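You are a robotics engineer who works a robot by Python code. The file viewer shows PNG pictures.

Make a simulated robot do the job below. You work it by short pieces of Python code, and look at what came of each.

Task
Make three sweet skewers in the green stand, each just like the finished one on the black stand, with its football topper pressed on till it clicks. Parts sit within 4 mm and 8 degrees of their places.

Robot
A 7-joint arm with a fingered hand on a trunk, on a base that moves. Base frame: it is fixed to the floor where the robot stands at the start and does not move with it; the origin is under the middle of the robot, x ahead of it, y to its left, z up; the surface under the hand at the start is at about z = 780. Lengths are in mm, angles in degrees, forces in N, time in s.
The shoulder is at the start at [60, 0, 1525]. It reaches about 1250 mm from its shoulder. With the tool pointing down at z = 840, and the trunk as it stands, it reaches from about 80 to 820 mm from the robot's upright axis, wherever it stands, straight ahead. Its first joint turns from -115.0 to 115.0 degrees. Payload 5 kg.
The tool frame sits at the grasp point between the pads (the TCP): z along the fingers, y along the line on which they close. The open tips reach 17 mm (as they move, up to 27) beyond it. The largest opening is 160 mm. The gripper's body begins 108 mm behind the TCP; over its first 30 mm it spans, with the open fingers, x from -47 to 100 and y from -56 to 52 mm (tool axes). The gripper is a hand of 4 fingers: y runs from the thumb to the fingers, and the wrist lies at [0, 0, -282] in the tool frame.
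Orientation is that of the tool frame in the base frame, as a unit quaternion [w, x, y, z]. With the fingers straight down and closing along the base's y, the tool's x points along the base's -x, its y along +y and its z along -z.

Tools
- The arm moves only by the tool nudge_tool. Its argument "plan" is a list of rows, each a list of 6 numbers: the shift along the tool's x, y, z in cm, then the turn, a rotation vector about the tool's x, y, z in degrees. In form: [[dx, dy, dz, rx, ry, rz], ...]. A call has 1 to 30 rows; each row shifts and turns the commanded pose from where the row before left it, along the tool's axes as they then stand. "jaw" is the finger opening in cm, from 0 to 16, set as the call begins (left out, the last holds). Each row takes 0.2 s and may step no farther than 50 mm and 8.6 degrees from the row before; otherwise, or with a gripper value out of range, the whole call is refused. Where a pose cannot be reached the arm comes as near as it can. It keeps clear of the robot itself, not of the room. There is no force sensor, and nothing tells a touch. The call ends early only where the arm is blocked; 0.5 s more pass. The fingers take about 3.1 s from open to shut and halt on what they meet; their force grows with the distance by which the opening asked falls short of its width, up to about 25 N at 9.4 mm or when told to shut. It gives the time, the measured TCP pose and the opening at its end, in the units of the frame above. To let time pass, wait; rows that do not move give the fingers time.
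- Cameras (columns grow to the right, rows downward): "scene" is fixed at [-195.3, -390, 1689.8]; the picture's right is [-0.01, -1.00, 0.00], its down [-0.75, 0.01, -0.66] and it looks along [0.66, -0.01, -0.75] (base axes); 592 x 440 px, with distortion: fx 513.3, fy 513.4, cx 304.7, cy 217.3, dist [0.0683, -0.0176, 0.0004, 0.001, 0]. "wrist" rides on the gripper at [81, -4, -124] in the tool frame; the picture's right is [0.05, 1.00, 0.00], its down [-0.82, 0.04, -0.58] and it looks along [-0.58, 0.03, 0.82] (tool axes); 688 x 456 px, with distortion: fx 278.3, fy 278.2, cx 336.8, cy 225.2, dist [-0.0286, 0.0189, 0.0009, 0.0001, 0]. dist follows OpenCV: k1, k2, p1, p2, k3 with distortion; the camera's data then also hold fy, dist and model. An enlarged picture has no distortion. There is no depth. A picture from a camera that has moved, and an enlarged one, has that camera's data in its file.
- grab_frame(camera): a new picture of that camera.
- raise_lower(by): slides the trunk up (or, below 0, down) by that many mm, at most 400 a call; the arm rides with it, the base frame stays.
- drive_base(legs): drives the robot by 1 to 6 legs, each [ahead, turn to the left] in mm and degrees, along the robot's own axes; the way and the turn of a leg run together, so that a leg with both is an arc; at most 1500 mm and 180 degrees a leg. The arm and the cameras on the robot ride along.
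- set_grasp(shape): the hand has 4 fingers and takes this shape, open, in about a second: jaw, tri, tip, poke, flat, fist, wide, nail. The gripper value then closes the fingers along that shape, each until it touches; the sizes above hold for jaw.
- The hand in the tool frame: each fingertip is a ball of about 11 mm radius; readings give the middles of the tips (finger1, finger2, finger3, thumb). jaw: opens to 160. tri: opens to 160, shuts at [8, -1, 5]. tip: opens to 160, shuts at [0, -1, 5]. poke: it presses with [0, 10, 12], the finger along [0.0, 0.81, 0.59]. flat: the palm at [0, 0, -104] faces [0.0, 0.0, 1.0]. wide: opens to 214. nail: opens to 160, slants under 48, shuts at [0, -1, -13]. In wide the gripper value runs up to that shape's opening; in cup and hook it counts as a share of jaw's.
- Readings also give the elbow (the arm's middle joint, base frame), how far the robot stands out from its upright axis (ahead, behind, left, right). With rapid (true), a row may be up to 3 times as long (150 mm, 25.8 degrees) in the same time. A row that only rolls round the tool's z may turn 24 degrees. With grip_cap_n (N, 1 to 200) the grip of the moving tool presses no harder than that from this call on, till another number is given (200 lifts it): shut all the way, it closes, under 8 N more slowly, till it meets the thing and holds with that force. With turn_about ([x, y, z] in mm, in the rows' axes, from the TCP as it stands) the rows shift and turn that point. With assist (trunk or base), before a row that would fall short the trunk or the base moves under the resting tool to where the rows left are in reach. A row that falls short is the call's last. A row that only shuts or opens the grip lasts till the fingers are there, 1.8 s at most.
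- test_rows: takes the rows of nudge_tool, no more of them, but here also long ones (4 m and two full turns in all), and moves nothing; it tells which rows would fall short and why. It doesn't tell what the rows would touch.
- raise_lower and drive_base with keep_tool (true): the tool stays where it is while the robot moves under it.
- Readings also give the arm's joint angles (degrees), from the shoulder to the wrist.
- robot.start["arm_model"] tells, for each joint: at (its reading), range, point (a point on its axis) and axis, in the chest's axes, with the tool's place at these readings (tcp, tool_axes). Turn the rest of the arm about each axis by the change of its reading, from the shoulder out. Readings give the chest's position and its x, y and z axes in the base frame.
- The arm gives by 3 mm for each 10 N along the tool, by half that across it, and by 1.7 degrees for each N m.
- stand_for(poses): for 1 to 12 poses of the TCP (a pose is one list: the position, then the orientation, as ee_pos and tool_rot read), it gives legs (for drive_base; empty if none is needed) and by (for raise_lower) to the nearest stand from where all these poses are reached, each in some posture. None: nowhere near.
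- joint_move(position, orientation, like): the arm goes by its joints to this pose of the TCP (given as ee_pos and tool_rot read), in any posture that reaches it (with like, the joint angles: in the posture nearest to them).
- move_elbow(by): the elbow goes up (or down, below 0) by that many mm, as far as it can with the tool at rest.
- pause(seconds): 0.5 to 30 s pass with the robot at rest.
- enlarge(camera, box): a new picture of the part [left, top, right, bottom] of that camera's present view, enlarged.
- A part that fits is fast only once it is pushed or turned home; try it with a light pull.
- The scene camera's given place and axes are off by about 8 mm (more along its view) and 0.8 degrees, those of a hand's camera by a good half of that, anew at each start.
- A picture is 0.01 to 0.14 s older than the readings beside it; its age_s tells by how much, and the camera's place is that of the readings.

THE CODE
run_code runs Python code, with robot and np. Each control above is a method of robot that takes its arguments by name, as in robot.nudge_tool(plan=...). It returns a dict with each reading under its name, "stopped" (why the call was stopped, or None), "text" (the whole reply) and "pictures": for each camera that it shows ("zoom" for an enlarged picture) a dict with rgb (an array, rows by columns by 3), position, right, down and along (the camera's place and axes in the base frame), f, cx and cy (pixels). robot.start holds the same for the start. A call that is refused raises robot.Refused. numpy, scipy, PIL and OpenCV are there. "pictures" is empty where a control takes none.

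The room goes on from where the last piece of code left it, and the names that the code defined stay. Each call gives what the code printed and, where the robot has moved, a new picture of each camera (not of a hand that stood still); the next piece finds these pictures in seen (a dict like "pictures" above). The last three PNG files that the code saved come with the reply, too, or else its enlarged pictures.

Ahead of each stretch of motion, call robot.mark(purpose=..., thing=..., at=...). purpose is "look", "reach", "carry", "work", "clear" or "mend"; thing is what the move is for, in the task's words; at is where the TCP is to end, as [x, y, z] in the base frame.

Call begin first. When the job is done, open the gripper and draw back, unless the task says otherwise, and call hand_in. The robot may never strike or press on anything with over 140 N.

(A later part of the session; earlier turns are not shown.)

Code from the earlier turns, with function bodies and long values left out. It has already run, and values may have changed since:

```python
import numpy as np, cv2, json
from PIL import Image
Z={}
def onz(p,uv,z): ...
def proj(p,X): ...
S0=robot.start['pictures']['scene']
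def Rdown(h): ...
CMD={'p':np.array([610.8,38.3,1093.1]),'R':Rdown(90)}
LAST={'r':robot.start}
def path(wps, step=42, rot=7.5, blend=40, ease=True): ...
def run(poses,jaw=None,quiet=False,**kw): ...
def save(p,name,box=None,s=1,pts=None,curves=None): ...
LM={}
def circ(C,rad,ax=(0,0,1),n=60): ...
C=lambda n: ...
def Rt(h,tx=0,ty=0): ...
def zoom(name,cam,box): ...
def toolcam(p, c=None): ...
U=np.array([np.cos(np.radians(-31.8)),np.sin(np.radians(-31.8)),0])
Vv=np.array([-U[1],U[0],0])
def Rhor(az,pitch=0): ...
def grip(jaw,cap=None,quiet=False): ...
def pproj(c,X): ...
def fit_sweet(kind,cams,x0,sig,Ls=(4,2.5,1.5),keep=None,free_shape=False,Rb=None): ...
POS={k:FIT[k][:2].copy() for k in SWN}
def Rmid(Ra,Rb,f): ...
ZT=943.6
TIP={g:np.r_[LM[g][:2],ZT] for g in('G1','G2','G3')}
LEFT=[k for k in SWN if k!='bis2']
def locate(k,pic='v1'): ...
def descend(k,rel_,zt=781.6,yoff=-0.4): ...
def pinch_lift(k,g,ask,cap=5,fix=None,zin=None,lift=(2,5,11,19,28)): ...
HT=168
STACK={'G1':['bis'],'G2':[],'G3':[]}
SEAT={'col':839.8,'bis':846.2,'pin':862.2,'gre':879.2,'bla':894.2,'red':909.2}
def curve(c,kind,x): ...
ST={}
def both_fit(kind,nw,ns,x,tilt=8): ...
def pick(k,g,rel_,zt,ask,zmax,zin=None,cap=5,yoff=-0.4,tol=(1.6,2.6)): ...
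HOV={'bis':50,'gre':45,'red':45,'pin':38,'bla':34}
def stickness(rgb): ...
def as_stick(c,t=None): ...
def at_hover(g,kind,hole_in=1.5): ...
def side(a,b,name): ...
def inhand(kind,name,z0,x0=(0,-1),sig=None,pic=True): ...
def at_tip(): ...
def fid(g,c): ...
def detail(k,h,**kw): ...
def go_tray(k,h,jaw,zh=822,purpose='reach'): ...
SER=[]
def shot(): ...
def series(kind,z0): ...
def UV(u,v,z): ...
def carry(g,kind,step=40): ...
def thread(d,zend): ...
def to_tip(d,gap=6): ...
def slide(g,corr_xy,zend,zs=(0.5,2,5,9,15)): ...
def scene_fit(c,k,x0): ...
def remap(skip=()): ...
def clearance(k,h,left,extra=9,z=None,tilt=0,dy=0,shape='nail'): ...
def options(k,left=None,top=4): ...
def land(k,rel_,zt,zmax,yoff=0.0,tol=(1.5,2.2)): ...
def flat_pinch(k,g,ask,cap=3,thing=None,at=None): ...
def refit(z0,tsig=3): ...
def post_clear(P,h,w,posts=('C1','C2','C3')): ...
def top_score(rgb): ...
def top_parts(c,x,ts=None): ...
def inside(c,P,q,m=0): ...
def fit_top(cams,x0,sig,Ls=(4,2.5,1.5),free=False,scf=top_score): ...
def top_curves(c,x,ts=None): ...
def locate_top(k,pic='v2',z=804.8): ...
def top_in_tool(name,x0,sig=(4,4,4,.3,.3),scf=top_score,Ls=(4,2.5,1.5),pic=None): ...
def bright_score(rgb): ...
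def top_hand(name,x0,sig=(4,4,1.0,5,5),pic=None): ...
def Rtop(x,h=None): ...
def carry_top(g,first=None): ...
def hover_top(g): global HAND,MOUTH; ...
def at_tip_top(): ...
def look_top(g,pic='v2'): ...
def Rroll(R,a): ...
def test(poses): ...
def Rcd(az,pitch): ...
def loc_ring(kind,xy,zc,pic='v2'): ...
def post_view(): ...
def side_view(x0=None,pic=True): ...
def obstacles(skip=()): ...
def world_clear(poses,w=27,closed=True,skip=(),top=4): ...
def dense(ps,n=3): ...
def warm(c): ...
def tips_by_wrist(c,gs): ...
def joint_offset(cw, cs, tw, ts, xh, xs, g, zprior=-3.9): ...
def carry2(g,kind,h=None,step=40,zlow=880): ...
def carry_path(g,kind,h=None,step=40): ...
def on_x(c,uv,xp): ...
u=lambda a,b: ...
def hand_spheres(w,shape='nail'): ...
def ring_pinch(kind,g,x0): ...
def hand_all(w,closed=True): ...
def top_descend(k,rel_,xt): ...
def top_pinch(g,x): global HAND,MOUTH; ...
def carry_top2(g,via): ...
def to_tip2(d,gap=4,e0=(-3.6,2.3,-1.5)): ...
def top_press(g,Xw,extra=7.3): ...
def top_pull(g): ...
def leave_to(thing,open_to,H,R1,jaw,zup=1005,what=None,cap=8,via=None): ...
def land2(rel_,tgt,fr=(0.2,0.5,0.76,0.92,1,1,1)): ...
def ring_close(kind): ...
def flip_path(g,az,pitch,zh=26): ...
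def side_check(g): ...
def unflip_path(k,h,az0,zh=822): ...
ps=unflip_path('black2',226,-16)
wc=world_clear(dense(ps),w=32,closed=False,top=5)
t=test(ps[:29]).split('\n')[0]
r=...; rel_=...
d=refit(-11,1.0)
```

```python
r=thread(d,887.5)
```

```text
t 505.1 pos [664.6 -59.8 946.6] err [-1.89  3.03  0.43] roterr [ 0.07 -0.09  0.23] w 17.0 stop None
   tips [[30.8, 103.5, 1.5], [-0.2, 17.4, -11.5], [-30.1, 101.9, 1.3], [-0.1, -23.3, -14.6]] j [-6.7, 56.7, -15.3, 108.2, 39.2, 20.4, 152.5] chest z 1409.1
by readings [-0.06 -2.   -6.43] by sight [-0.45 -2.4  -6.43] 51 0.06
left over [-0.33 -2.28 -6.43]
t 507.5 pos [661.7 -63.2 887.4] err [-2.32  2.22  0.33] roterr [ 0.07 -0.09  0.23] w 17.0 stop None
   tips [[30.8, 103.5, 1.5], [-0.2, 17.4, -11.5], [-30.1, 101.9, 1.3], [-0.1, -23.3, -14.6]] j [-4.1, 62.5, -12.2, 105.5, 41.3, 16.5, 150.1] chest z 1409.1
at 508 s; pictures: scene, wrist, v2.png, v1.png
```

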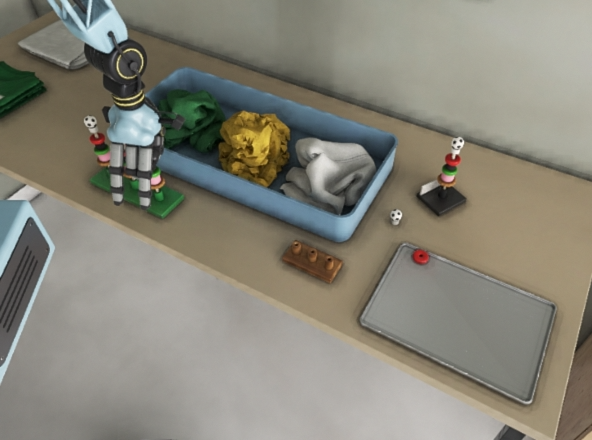

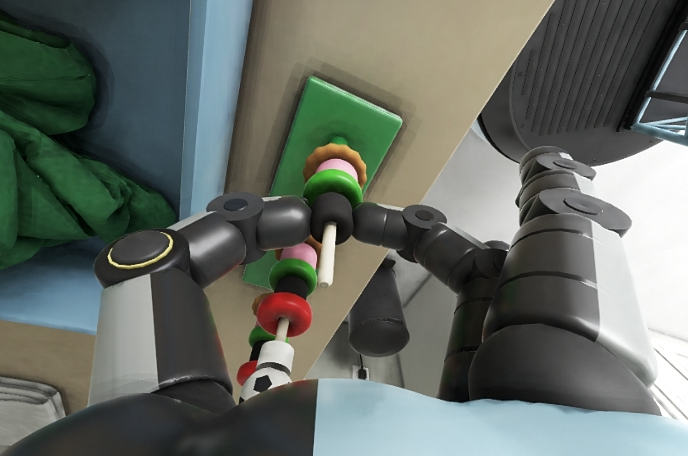

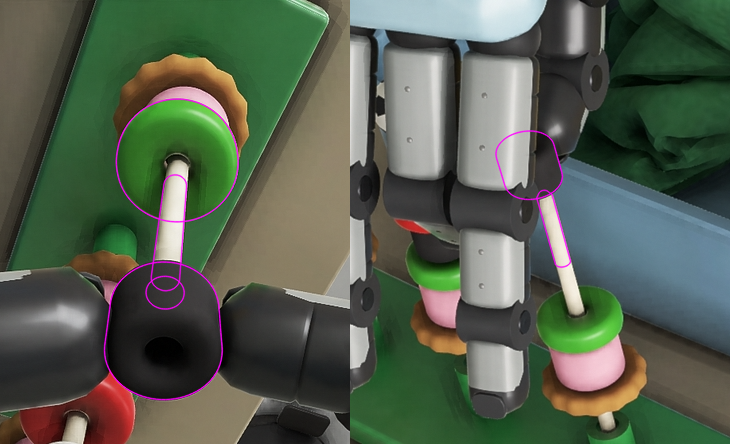

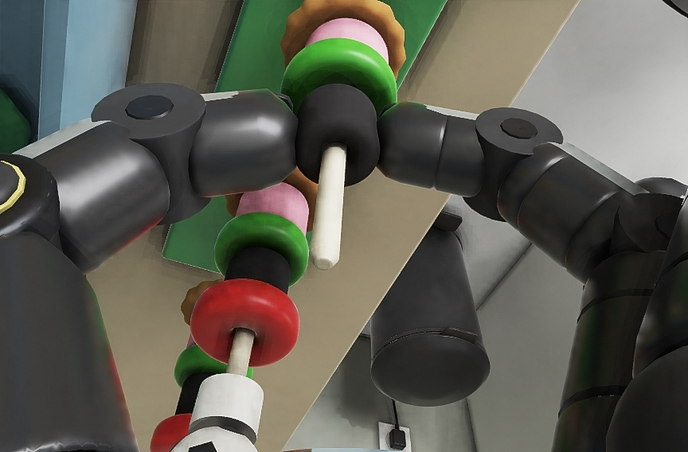

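```python
STACK['G3'].append('bla')
print(world_clear([(np.r_[POS['red1'],z],Rdown(227)) for z in (822,787)],w=38,closed=False,top=3))
r=leave_to('black sweet',31,np.r_[POS['red1'],822]-np.array([2.0,-1.5,1.0]),Rdown(227),38.5,zup=985,what='red ring',cap=5,via=[(UV(680,-130,925),Rdown(212))])
rel_,ne,md=locate('red1')
```

```text
[('table', (7.6, 1, 'fing')), ('B3', (34.4, 1, 'thumb')), ('model', (76.1, 0, 'cam'))]
18 every row is in reach [('G3stick', (28.7, 0, 'thumb')), ('table', (41.6, 47, 'fing')), ('bin', (43.6, 33, 'thumb'))]
t 513.1 pos [ 482.2 -656.1  821.8] err [1.48 0.64 0.8 ] roterr [-0.06  0.15  0.44] w 38.4 stop None
   tips [[30.0, 124.9, -14.6], [0.1, 30.1, -12.1], [-30.4, 121.9, -11.4], [0.4, -32.0, -14.3]] j [56.3, 78.2, -1.3, 69.5, 1.9, 32.3, 74.4] chest z 1411.3
red1 seen at [ 481.58 -658.54] vs map [-1.14 -0.3 ] in tool [ 0.95  2.42 31.63] [90] 0.25
at 513 s; pictures: scene, wrist, v1.png
```

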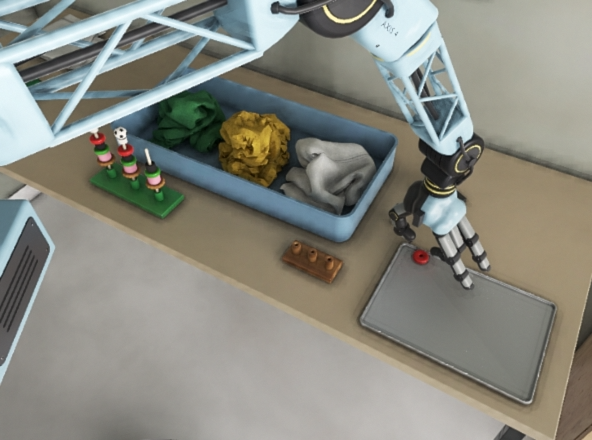

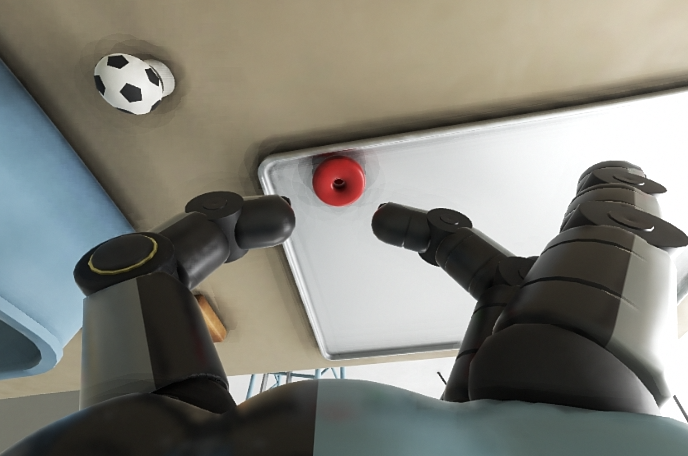

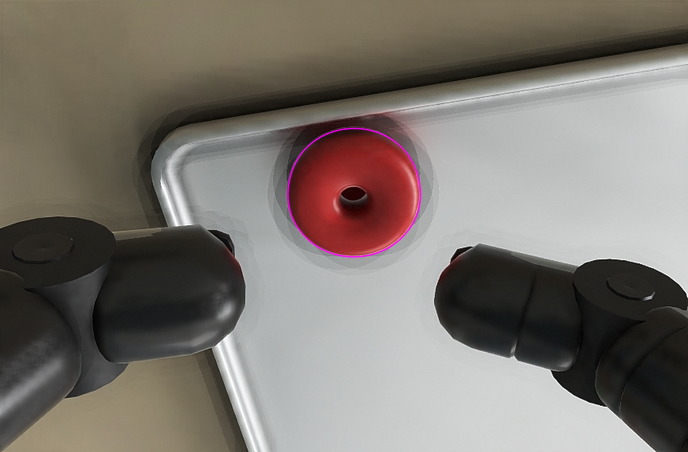

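```python
land2(rel_,(0.0,-1.2,-3.2))
ra,rb=loc_ring('red',POS['red1'],790.05)
```

```text
t 514.5 pos [ 482.  -659.   789.6] err [3.05 1.03 3.43] roterr [-0.13  0.3   0.33] w 38.4 stop None
   tips [[30.0, 124.9, -14.6], [0.1, 30.1, -12.1], [-30.4, 121.9, -11.4], [0.4, -32.0, -14.3]] j [57.3, 81.6, 0.1, 66.5, -0.6, 31.8, 75.8] chest z 1408.1
by height [ 1.39 -0.82 -0.61] [84] 0.17 | by size [-0.43 -0.74  1.87] 0.1
at 515 s; pictures: scene, wrist, v2.png
```

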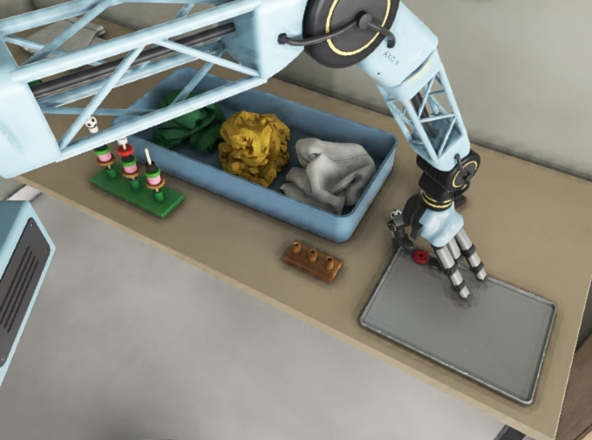

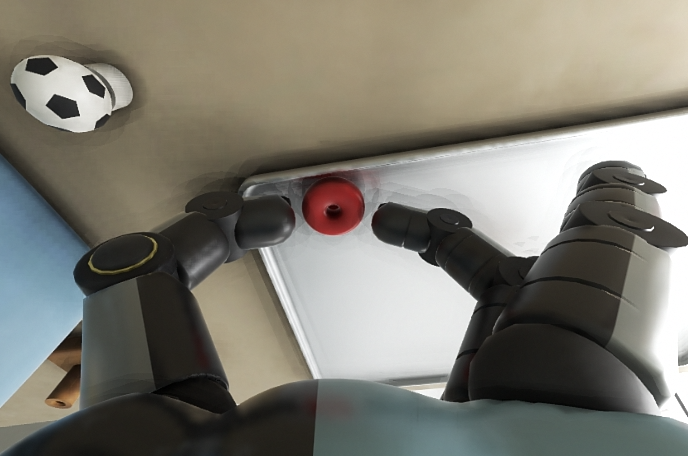

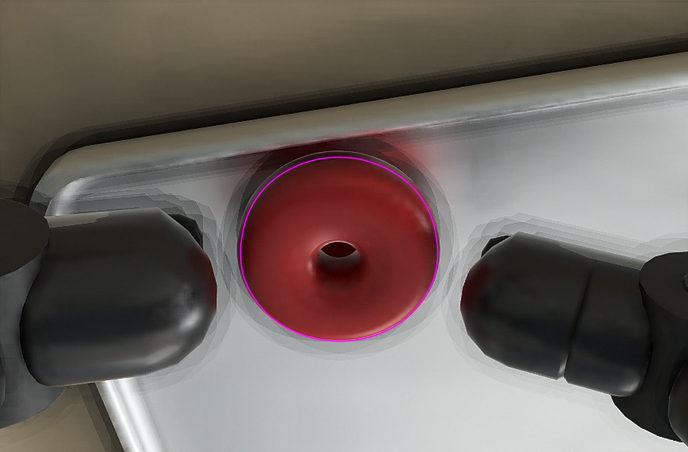

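```python
R=CMD['R'];P=CMD['p']+R@np.array([1.2,0.3,2.5])
r=run([(P,R)]*3);ra,rb=loc_ring('red',POS['red1'],790.05)
uv=proj(C(S0),np.r_[POS['red1'],790]);zoom('b','scene',[uv[0]-32,uv[1]-28,uv[0]+32,uv[1]+20]);cs=C('b');cw=C('loc');tp,tR=cw['tp'],cw['tR'];ft=np.array(LAST['r']['fingertips'])
y,sh,ne,md,E=fit_sweet('red',[cs],[*POS['red1'],790.05,0,0],[4,4,.01,.1,.1]);print(y,ne,md,tR.T@(y[:3]-tp))
save(cs,'v1',curves=[curve(cs,'red',y)]+[pproj(cs,circ(tp+tR@ft[i],rr,tp+tR@ft[i]-cs['position'])) for i,rr in((1,11),(3,13))],s=1.4)
```

```text
t 515.2 pos [ 482.1 -660.1  784.5] err [2.48 0.97 0.83] roterr [-0.13  0.3   0.44] w 38.4 stop None
   tips [[30.0, 124.9, -14.6], [0.1, 30.1, -12.1], [-30.4, 121.9, -11.4], [0.4, -32.0, -14.3]] j [57.3, 82.1, 0.1, 65.8, -0.6, 32.0, 75.8] chest z 1408.1
by height [ 1.22 -0.97 -5.53] [89] 0.36 | by size [-2.34 -0.85 -1.21] 0.12
[ 482.66 -658.07  790.05   -0.01   -0.01] [90] 0.1205366194826719 [-0.75 -1.8  -5.53]
at 515 s; pictures: scene, wrist, v2.png, v1.png
```

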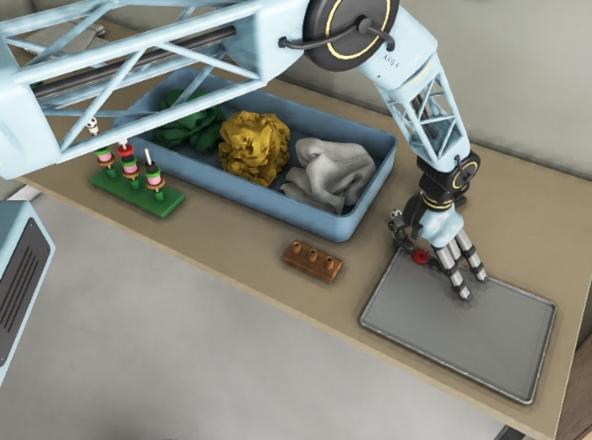

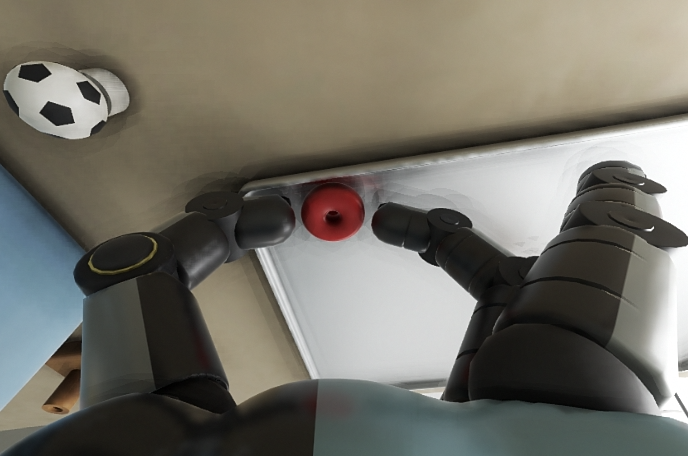

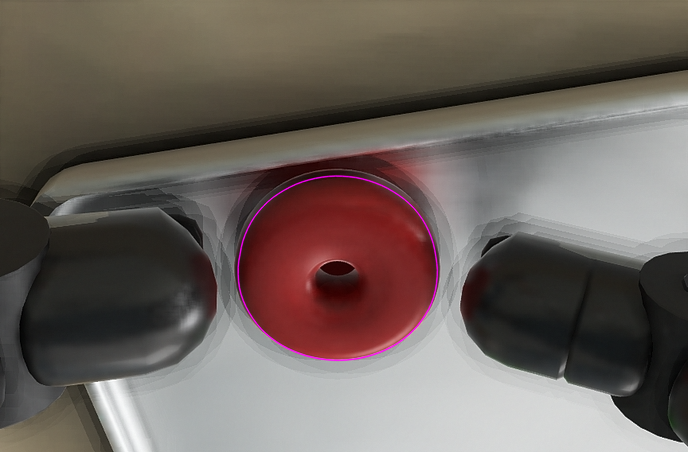

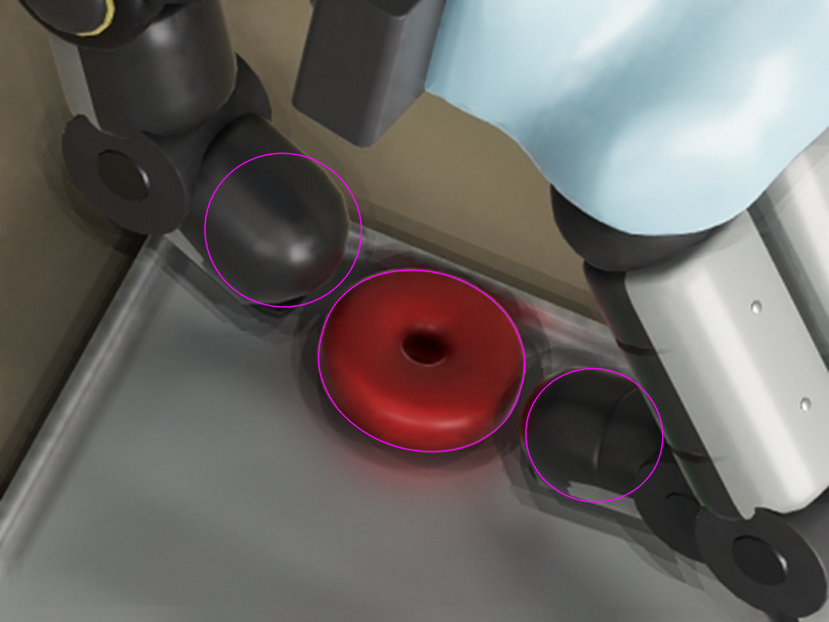

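```python
R=CMD['R'];P=CMD['p'].copy();SER.clear();shot();grip(21,3,quiet=True);run([(P+[0,0,0.4],R),(P+[0,0,0.9],R)],quiet=True);shot()
robot.mark(purpose='carry',thing='red ring',at=[*LM['G3'][:2].tolist(),909])
run([(P+[0,0,z],R) for z in (1.4,2,3,5,9,14,20,22,22)],quiet=True);shot()
series('red',-3);HAND=fit_sweet('red',[toolcam(SER[-1][1])],[0,-1.5,-1.5,0,0],(4,4,0.3,6,4),Ls=(5,2.5,1.5))[0];print(HAND)
zoom('a','wrist',[275,160,395,250]);uv=proj(C(S0),np.array(LAST['r']['ee_pos']));zoom('b','scene',[uv[0]-32,uv[1]-28,uv[0]+32,uv[1]+20])
cw,cs=C('a'),C('b');tp,tR=cw['tp'],cw['tR'];ft=np.array(LAST['r']['fingertips'])
im=Image.open('v1.png').copy();y,ax=both_fit('red','a','b',HAND);im.save('v3.png')
save(cs,'v2',curves=[curve(cs,'red',y)]+[pproj(cs,circ(tp+tR@ft[i],rr,tp+tR@ft[i]-cs['position'])) for i,rr in((1,11),(3,13))],s=1.4)
```

```text
515.2 z 784.5 w 38.4 [[30.0, 124.9, -14.6], [0.1, 30.1, -12.1], [-30.4, 121.9, -11.4], [0.4, -32.0, -14.3]] fit [-1.86 -0.86 -2.14  0.11  2.74] | z fixed [-1.37 -0.89] [74]
517.2 z 787.0 w 26.7 [[29.7, 111.4, -4.6], [0.3, 22.1, -12.6], [-30.6, 112.2, -4.9], [0.2, -27.1, -13.1]] fit [-1.97 -1.11  0.16  0.79  1.3 ] | z fixed [ 1.55 -2.18] [60]
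519.1 z 807.1 w 25.6 [[30.2, 111.3, -4.2], [0.3, 22.1, -12.6], [-30.5, 111.0, -4.7], [0.2, -27.1, -13.1]] fit [ 0.03 -1.09 -0.93  1.96 -1.15] | z fixed [ 1.22 -1.15] [77]
[ 0.3  -1.1  -1.41  1.99 -0.36]
both [ 483.3  -658.94  808.74    1.71   -1.73] [74, 77] 0.1 in tool [ 0.41 -1.28 -1.64] up in tool [-0.    0.05 -1.  ]
at 519 s; pictures: scene, wrist, v1.png, v3.png, v2.png
```

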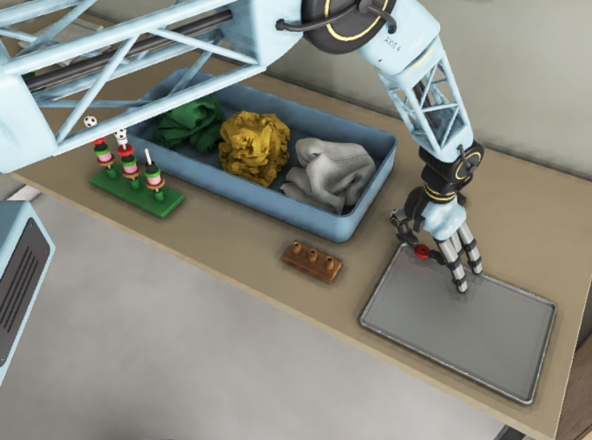

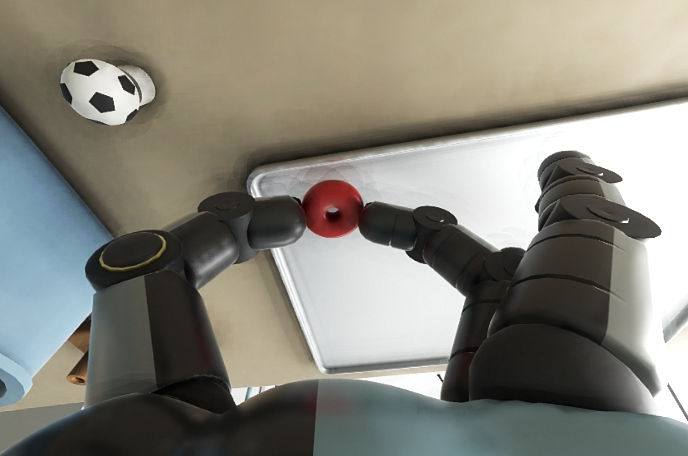

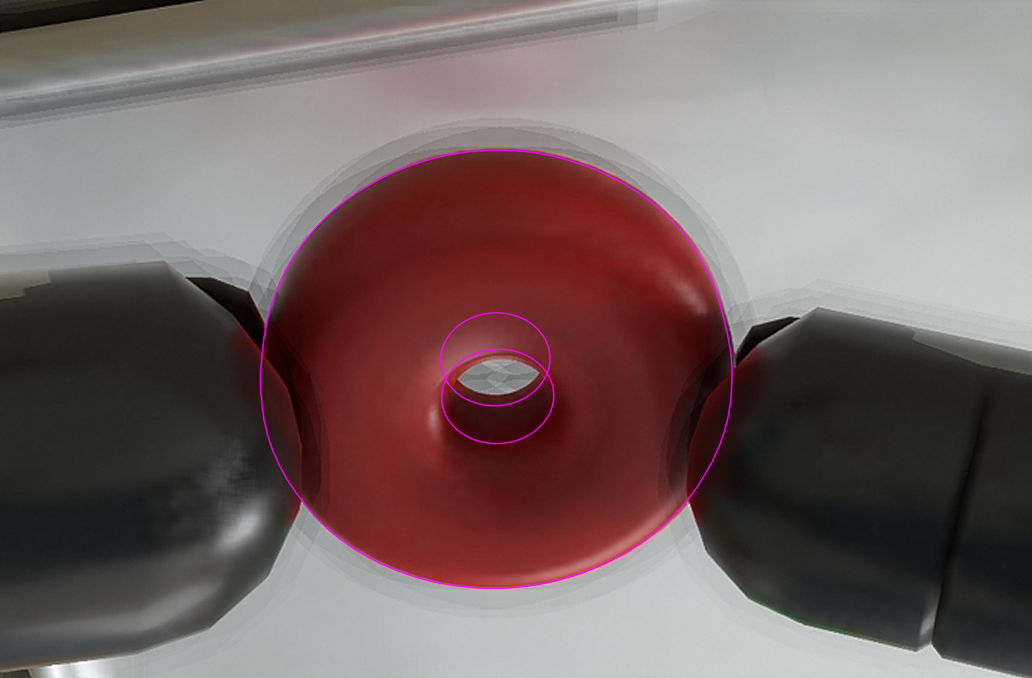

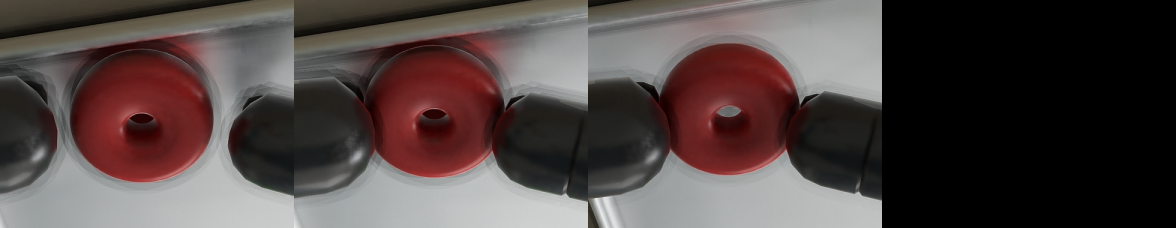

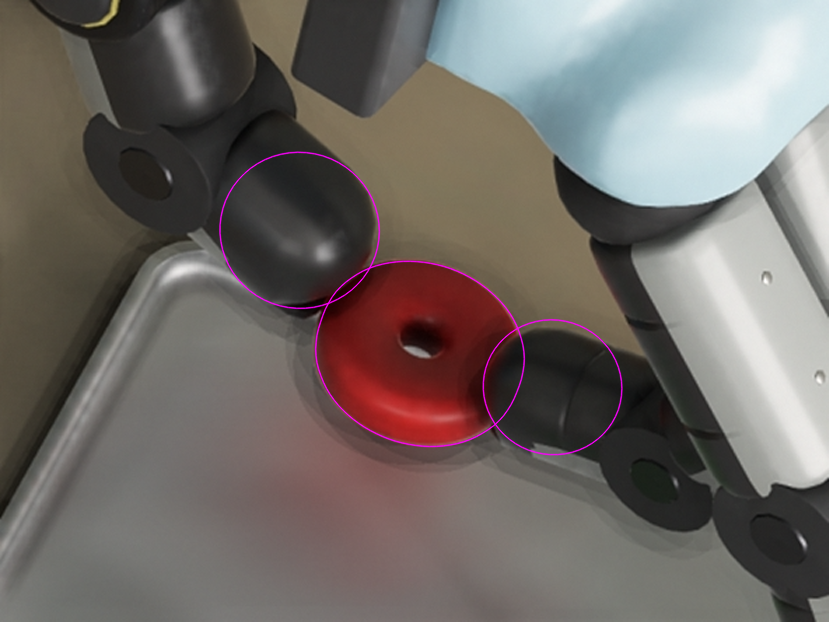

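```python
LEFT.remove('red1');HAND=np.array([0.35,-1.15,-1.5,2,-0.4])
def fid(g,c):
    kind=STACK[g][-1] if STACK[g] else 'col'
    if kind=='bla': kind='gre'
    z=SEAT[kind];xy=LM[g][:2]+(TIP[g][:2]-LM[g][:2])*(z-806)/(ZT-806)
    x,sh,ne,md,E=fit_sweet(kind,[c],[*xy,z,0,0],[4,4,.01,.2,.2],Ls=(4,2.5,1.5));return kind,x,ne[0],md
def carry_path(g,kind,h=None,step=40):
    p0=CMD['p'].copy();R0=CMD['R'];R1=Rdown(HT if h is None else h)
    H=TIP[g]+[0,0,HOV[kind]]-R1@np.r_[HAND[:2],0]-np.array([-3,2,0])
    w0=UV(722,-298,848);w1=UV(600,-170,886);w2=UV(597,195,max(H[2],984))
    return path([(w0,Rmid(R0,R1,.04)),(w1,Rmid(R0,R1,.6)),(UV(596,30,903),Rmid(R0,R1,.92)),(w2,R1),(H,R1)],step=step,rot=7,blend=60)
d=carry2('G3','red',step=36,zlow=909);print(d,ST['agree'])
```

```text
22 every row is in reach [('table', (23.1, 0, 'idle')), ('bin', (25.7, 19, 'thumb')), ('G3stick', (47.8, 65, 'fing'))]
t 524.2 pos [663.7 -58.8 991.3] err [-4.47  5.85  2.7 ] roterr [-0.09 -0.07  0.8 ] w 25.2 stop None
   tips [[30.2, 111.3, -4.2], [0.3, 22.1, -12.6], [-30.5, 111.0, -4.7], [0.2, -27.1, -13.1]] j [-9.6, 52.6, -19.0, 110.0, 39.6, 24.0, 152.0] chest z 1410.1
tip by scene [665.97 -63.42] [134] 0.08
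tip by wrist [665.08 -62.71] minus scene [-0.89  0.71] [115] 0.09
in hand [ 0.14 -1.28 -0.29  2.68 -2.85] [87] 0.07
hole [665.18 -59.12 987.01] fid gre [663.1  -63.41 879.2   -0.     0.01] 53 0.06
[ -0.12  -3.72 -43.41] 1.1404887967675226
at 524 s; pictures: scene, wrist, v3.png
```

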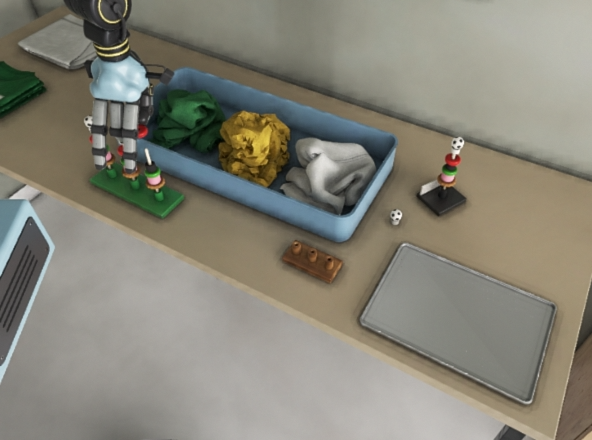

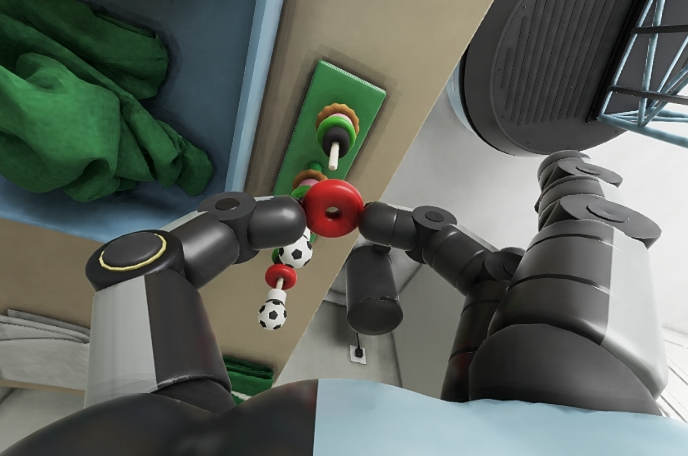

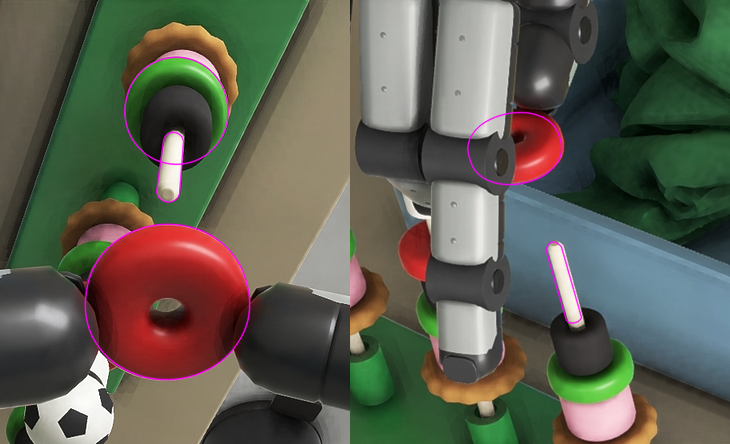

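```python
d=refit(-1.3);to_tip2(d,gap=6,e0=(-2.4,3.3,0));d=at_tip();print('left over',d)
if np.linalg.norm(d[:2])<3.2 and d[2]<-2.5: slide('G3',d,910.5)
else: print('NOT threaded')
```

```text
in hand [ 0.69 -1.32 -1.3   2.71 -1.07] [86] 0.08
t 525.6 pos [662.3 -63.6 952.5] err [-4.6   2.55  0.7 ] roterr [0.   0.   0.23] w 24.7 stop None
   tips [[30.2, 111.3, -4.2], [0.3, 22.1, -12.6], [-30.5, 111.0, -4.7], [0.2, -27.1, -13.1]] j [-7.7, 56.3, -16.9, 108.5, 41.4, 21.4, 150.4] chest z 1410.1
by readings [ 1.15  1.72 -5.64] by sight [ 0.24  0.58 -5.64] 44 0.04
left over [ 0.52  0.93 -5.64]
t 527.7 pos [664.9 -62.6 911.2] err [-1.44  2.91  1.4 ] roterr [0.   0.   0.39] w 23.6 stop None
   tips [[30.2, 111.3, -4.2], [0.6, 21.5, -11.2], [-30.5, 111.0, -4.7], [0.2, -27.1, -13.1]] j [-6.1, 60.5, -14.7, 106.3, 43.0, 18.8, 149.0] chest z 1410.1
at 528 s; pictures: scene, wrist, v2.png, v1.png
```

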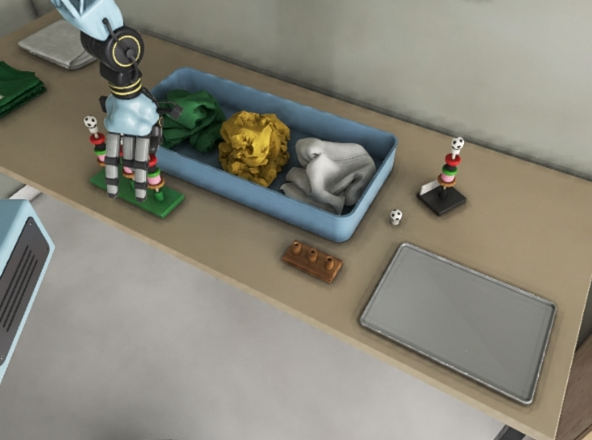

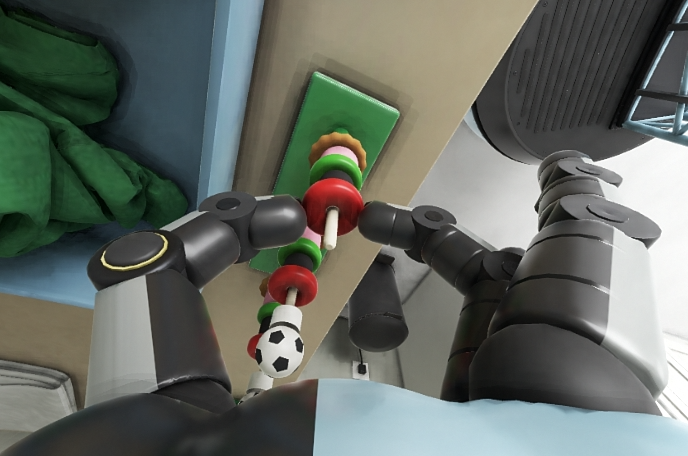

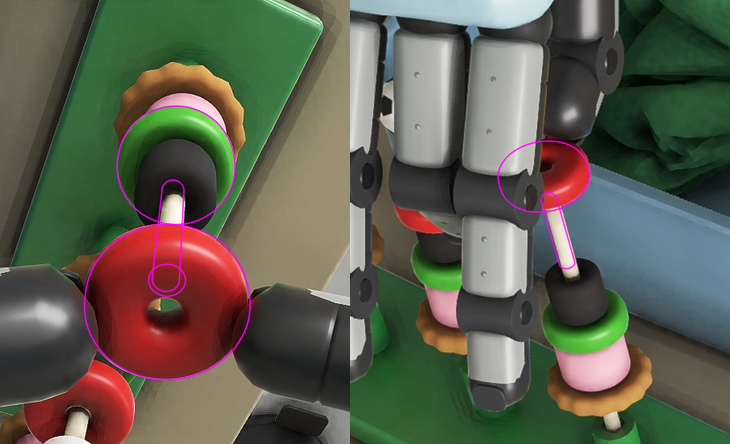

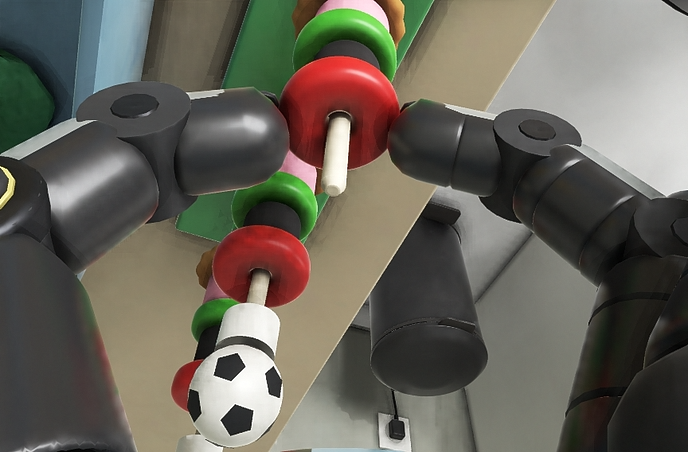

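```python
STACK['G3'].append('red')
zoom('b3','scene',[320,115,490,250]);c=C('b3');save(c,'v1',s=1.6,curves=[pproj(c,np.array([UV(668,490,870),UV(668,-135,870),UV(960,-135,870)]))]+[pproj(c,circ(np.r_[LM['B3'][:2],780]+Rt(168,-2)@np.array([xx,124,0]),11)) for xx in(-30,30)]+[pproj(c,circ(np.r_[LM['B3'][:2],779]+Rt(168,-2)@np.array([0,-79,-53]),16))])
TOPS=[]
for h in(160,168,176): print(h,world_clear([(np.r_[LM['B3'][:2],z],Rt(h,-2)) for z in (900,860,840,810,779)],w=38,closed=False,top=3))
```

```text
160 [('table', (-1.3, 4, 'thumb')), ('bin', (42.1, 4, 'body')), ('model', (56.0, 4, 'thumb'))]
168 [('table', (-1.3, 4, 'thumb')), ('bin', (34.9, 3, 'thumb')), ('model', (45.7, 4, 'cam'))]
176 [('table', (-1.3, 4, 'thumb')), ('bin', (24.6, 4, 'thumb')), ('model', (34.7, 2, 'cam'))]
at 528 s; pictures: v1.png
```

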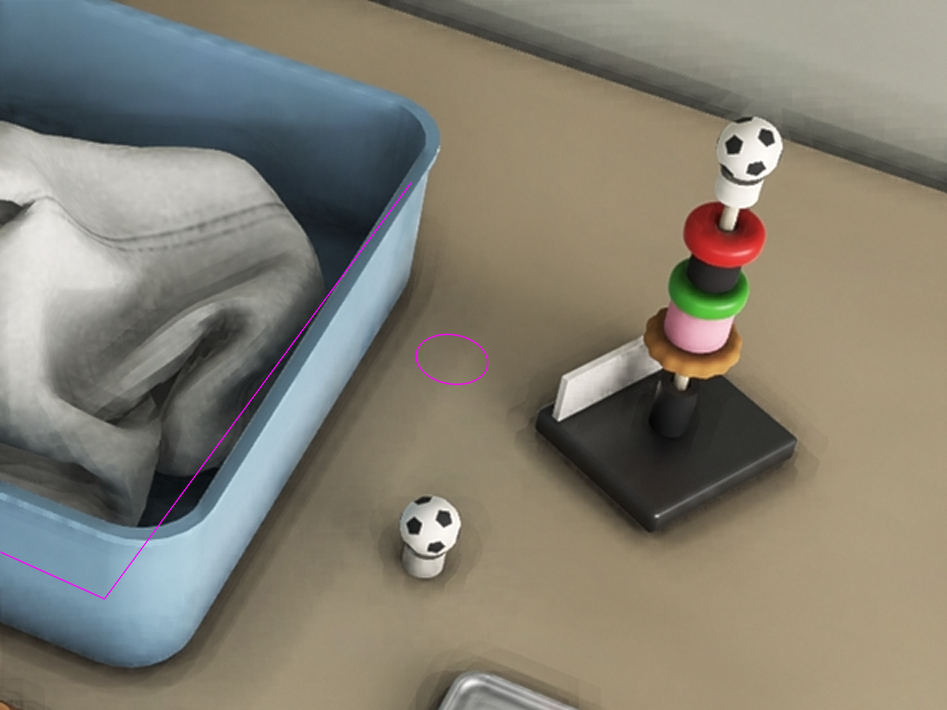

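```python
u6=lambda a,b:((a+.5)/1.6-.5,(b+.5)/1.6-.5)
for nm,px,z in(('card foot',(558,418),792),('stand corner',(537,420),790),('stand front',(652,530),780),('rim',(300,372),870)):
    P=onz(c,u6(*px),z);print(nm,round(P@U),round(P@Vv))
p0=CMD['p'].copy();R0=CMD['R'];R1=Rt(165,-2);H=np.r_[LM['B3'][:2],840]-[1.5,-1,1]
ps=path([(np.r_[p0[:2],985],R0),(UV(610,190,985),R0),(UV(735,-150,962),Rmid(R0,R1,.7)),(H+UV(-4,0,85),R1),(H,R1)],step=45,rot=8,blend=45)
t=test(ps[1::2]+[ps[-1],(H-[0,0,61],R1)]).split('\n')[0];wc=world_clear(dense(ps)[6:],w=38,closed=False,top=4);print(len(ps),t,wc)
if t.startswith('every') and wc[0][1][0]>20:
    robot.mark(purpose='clear',thing='red ring',at=[662,-63,985]);grip(38,5,quiet=True)
    robot.mark(purpose='reach',thing='football topper',at=[*LM['B3'][:2].tolist(),780])
    r=run(ps+[ps[-1]]*2)
    zoom('loc','wrist',[255,105,415,255]);c=C('loc');x,ts,ne,md=fit_top([c],[*LM['B3'],0,0],[6,6,.01,.01,.01],Ls=(6,3,1.5));rel_=c['tR'].T@(x[:3]-c['tp']);print(x,rel_,ne,md)
    save(c,'v1',curves=top_curves(c,x));xt=top_in_tool('loc',[*rel_,2,0])
```

```text
card foot 932 -233
stand corner 928 -225
stand front 901 -293
rim 823 -146
18 every row is in reach [('bin', (42.1, 47, 'thumb')), ('G3stick', (44.8, 0, 'thumb')), ('model', (51.8, 47, 'cam')), ('table', (58.7, 47, 'thumb'))]
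t 533.2 pos [ 595.9 -614.2  842.4] err [5.17 2.94 3.4 ] roterr [-0.18 -0.1   0.62] w 37.7 stop None
   tips [[29.5, 123.9, -15.3], [-0.3, 28.8, -12.4], [-30.0, 123.9, -15.1], [0.2, -31.8, -14.3]] j [37.6, 81.9, -21.4, 61.2, 30.2, 43.3, 130.0] chest z 1409.6
[ 592.29 -617.9   804.84   -0.      0.  ] [ 4.25  1.47 37.63] [(57, 24)] 0.047466971623767666
topper in tool [ 4.31  1.46 37.41  1.89 -0.01] [(57, 24)] 0.03
at 533 s; pictures: scene, wrist, v1.png
```

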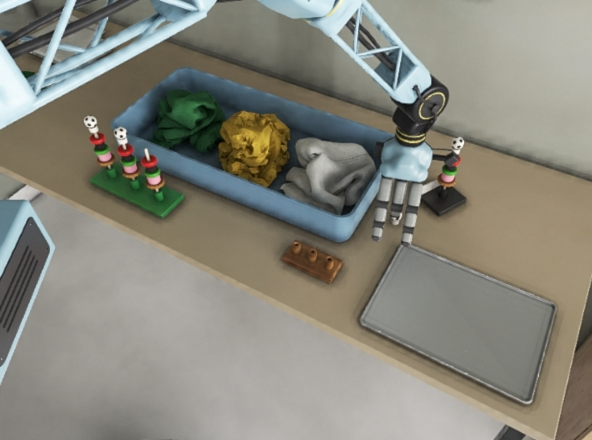

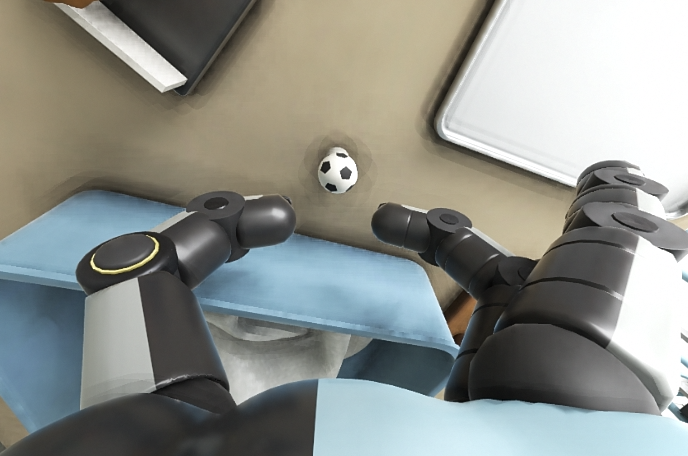

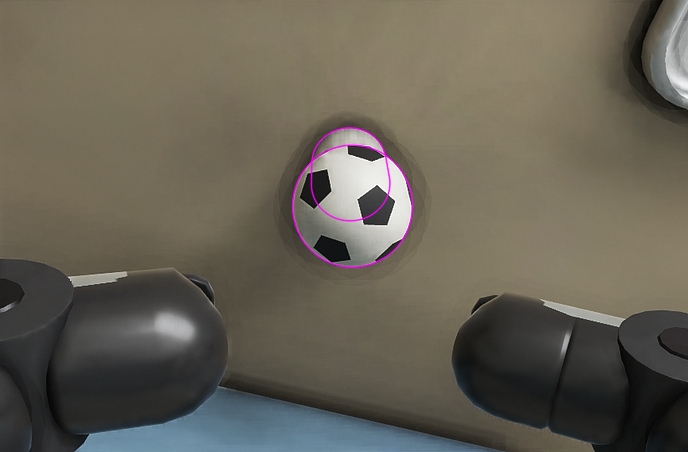

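```python
tg=np.array([0,-1.0,-25.4]);R=CMD['R'];p0=CMD['p'].copy();d=R@(0.5*(rel_+xt[:3])-tg)
r=run([(p0+d*[min(1,f*3),min(1,f*3),f],R) for f in (0.12,0.34,0.58,0.78,0.92,0.98,1,1)])
rel_,ne,md=locate_top('B3');x=top_in_tool('loc',[*rel_,2,0])
if abs(x[0])>1.1 or abs(x[1]-tg[1])>1.6 or x[2]>-24.8:
    e_=x[:3]-tg;e_[2]=max(0,e_[2]+0.2);P=CMD['p']+R@e_
    r=run([(P,R)]*3);rel_,ne,md=locate_top('B3');x=top_in_tool('loc',[*rel_,2,0])
if abs(x[0])<1.6 and abs(x[1]-tg[1])<2 and x[2]<-24.4: top_pinch('G3',x)
```

```text
t 534.8 pos [ 587.4 -616.7  780.1] err [2.28 3.37 3.9 ] roterr [-0.18 -0.1   0.62] w 37.9 stop None
   tips [[29.5, 123.9, -15.3], [-0.3, 28.8, -12.4], [-30.0, 123.9, -15.1], [0.2, -31.8, -14.3]] j [39.0, 88.3, -21.1, 55.5, 30.8, 42.2, 130.2] chest z 1409.6
B3 seen at [ 592.   -617.39] vs map [-0.24  0.75] in tool [ -0.83  -3.73 -24.97] [(61, 29)] 0.09
topper in tool [ -0.38  -3.74 -25.61   1.9    0.03] [(63, 29)] 0.03
t 535.5 pos [ 589.7 -619.3  779.3] err [1.84 1.11 3.19] roterr [-0.2  -0.26  0.78] w 37.9 stop None
   tips [[29.5, 123.9, -15.3], [-0.3, 28.8, -12.4], [-30.0, 123.9, -15.1], [0.5, -30.6, -13.7]] j [39.1, 88.6, -21.2, 54.9, 30.8, 42.5, 130.4] chest z 1409.0
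B3 seen at [ 592.14 -618.35] vs map [-0.1 -0.2] in tool [ -1.54  -1.46 -25.52] [(58, 29)] 0.07
topper in tool [ -1.23  -1.47 -25.98   1.85   0.03] [(58, 29)] 0.03
t 536.8 pos [ 589.3 -619.1  779.1] err [1.44 1.31 2.99] roterr [-0.23  0.15  0.78] w 15.3 stop None
   tips [[30.0, 117.7, -9.5], [0.6, 14.8, -13.3], [-29.4, 116.2, -7.5], [-0.5, -23.3, -15.2]] j [39.0, 88.7, -21.3, 54.7, 30.7, 42.7, 130.7] chest z 1409.0
t 538.7 pos [ 590.6 -618.4  820.7] err [2.74 2.01 1.59] roterr [-0.18 -0.1   0.62] w 12.5 stop None
   tips [[29.3, 108.9, -2.3], [0.2, 15.2, -11.0], [-30.0, 110.0, -3.1], [0.1, -21.3, -14.7]] j [38.2, 84.0, -21.4, 59.5, 30.7, 42.7, 129.7] chest z 1409.0
topper in tool [ -2.1   -1.25 -25.53   6.11   1.11] mouth [-1.62 -3.89 -0.88] [(48, 28), (34, 28)] 0.06
at 539 s; pictures: scene, wrist, v2.png, v1.png
```

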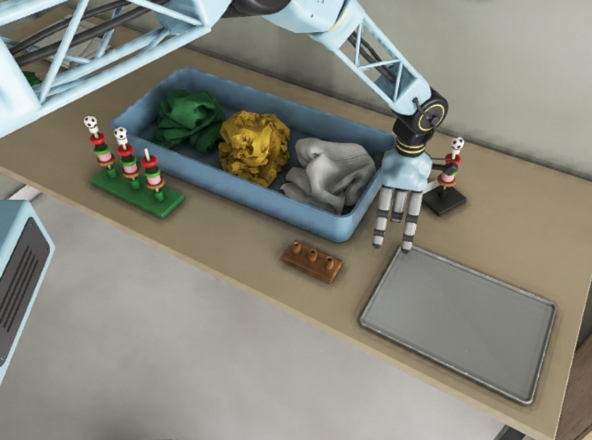

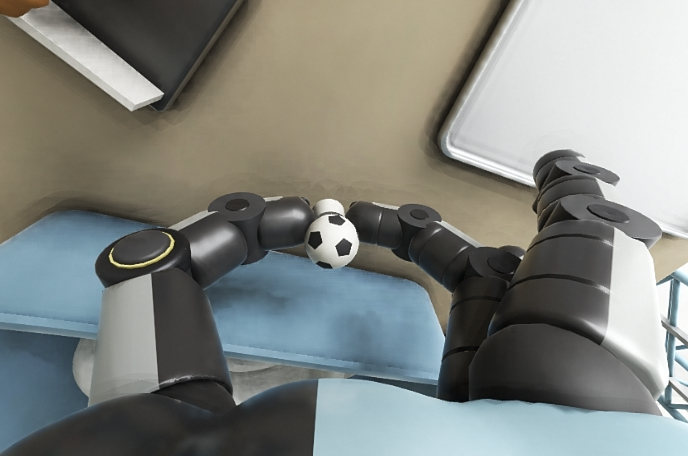

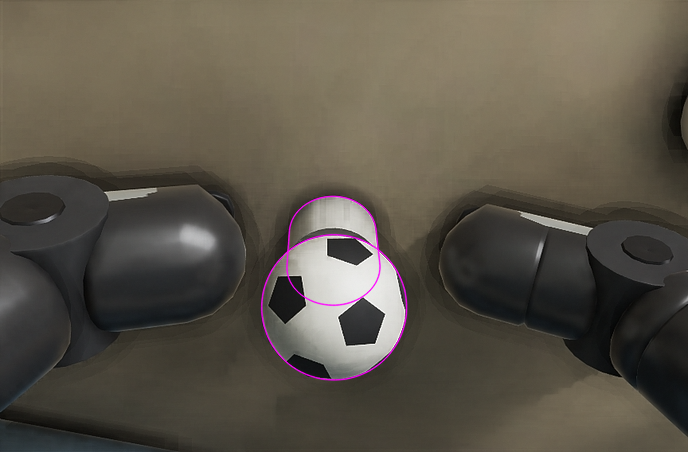

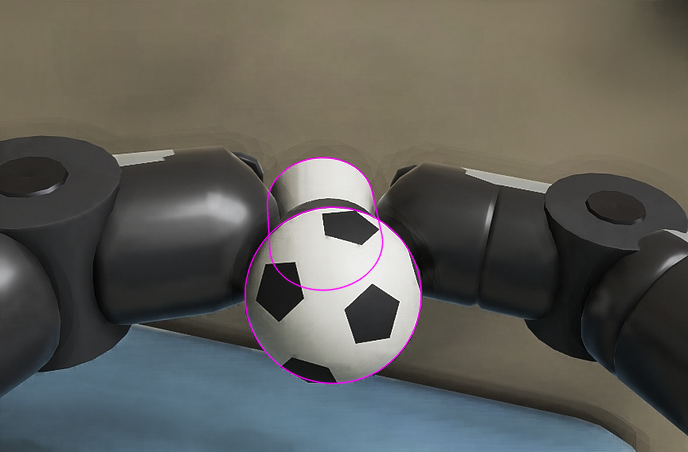

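```python
d=carry_top2('G3',[(UV(812,-215,905),.1),(UV(690,-170,935),.4),(UV(600,0,945),.7),(UV(597,195,985),.95)]);print(d)
```

```text
20 every row is in reach [('G3stick', (35.9, 59, 'thumb')), ('table', (42.1, 0, 'idle')), ('bin', (46.8, 0, 'thumb'))]
t 543.3 pos [662.2 -64.  978.5] err [-2.64  2.09  1.69] roterr [-0.07  0.2   0.55] w 11.9 stop None
   tips [[29.9, 109.0, -3.9], [0.2, 15.2, -11.0], [-30.6, 109.7, -4.6], [0.1, -21.3, -14.7]] j [-9.5, 55.9, -20.8, 105.2, 36.8, 32.5, 154.7] chest z 1409.1
tip by scene [666.56 -62.44] [124] 0.08
tip by wrist [666.61 -63.11] minus scene [ 0.04 -0.67] [106] 0.04
topper in tool [ -2.73  -1.56 -24.68   5.09   1.87] mouth [-1.92 -3.76  0.  ] [(23, 32), (37, 30)] 0.06
mouth [666.16 -62.99 978.07] fid red [665.74 -63.76 909.2    0.1    0.01] 84 0.12
up [0.02 0.01 1.  ]
[  0.54   0.32 -34.47]
at 543 s; pictures: scene, wrist, v3.png
```

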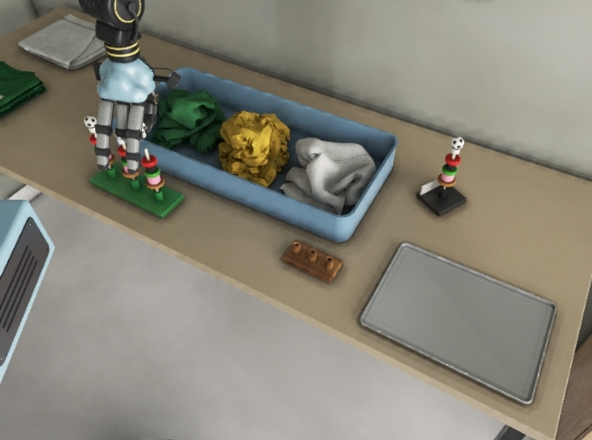

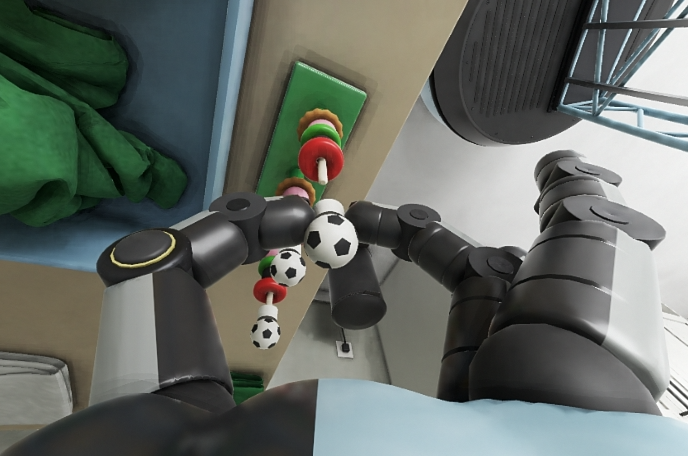

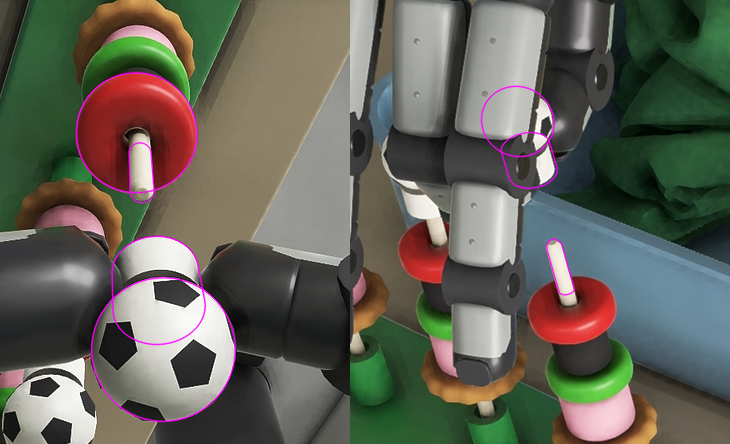

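```python
to_tip2(d,e0=(-2.6,2.8,0.8));d=at_tip_top();print(d)
```

```text
t 544.8 pos [662.7 -62.9 948.2] err [-2.65  3.3   1.32] roterr [-0.24  0.06  0.71] w 11.9 stop None
   tips [[30.0, 109.3, -4.4], [0.2, 15.2, -11.0], [-30.3, 110.5, -3.2], [0.1, -21.3, -14.7]] j [-8.5, 58.8, -19.4, 103.8, 38.1, 30.7, 153.7] chest z 1409.1
topper in tool [ -3.3   -1.45 -24.03   5.35   2.28] mouth [-2.32 -3.76  0.64] [(30, 28), (40, 25)] 0.06
by readings [ 0.08 -1.08 -3.51] by sight [-0.3  -0.19 -3.51] 84 0.11
[-0.19 -0.46 -3.51]
at 545 s; pictures: scene, wrist, v2.png
```

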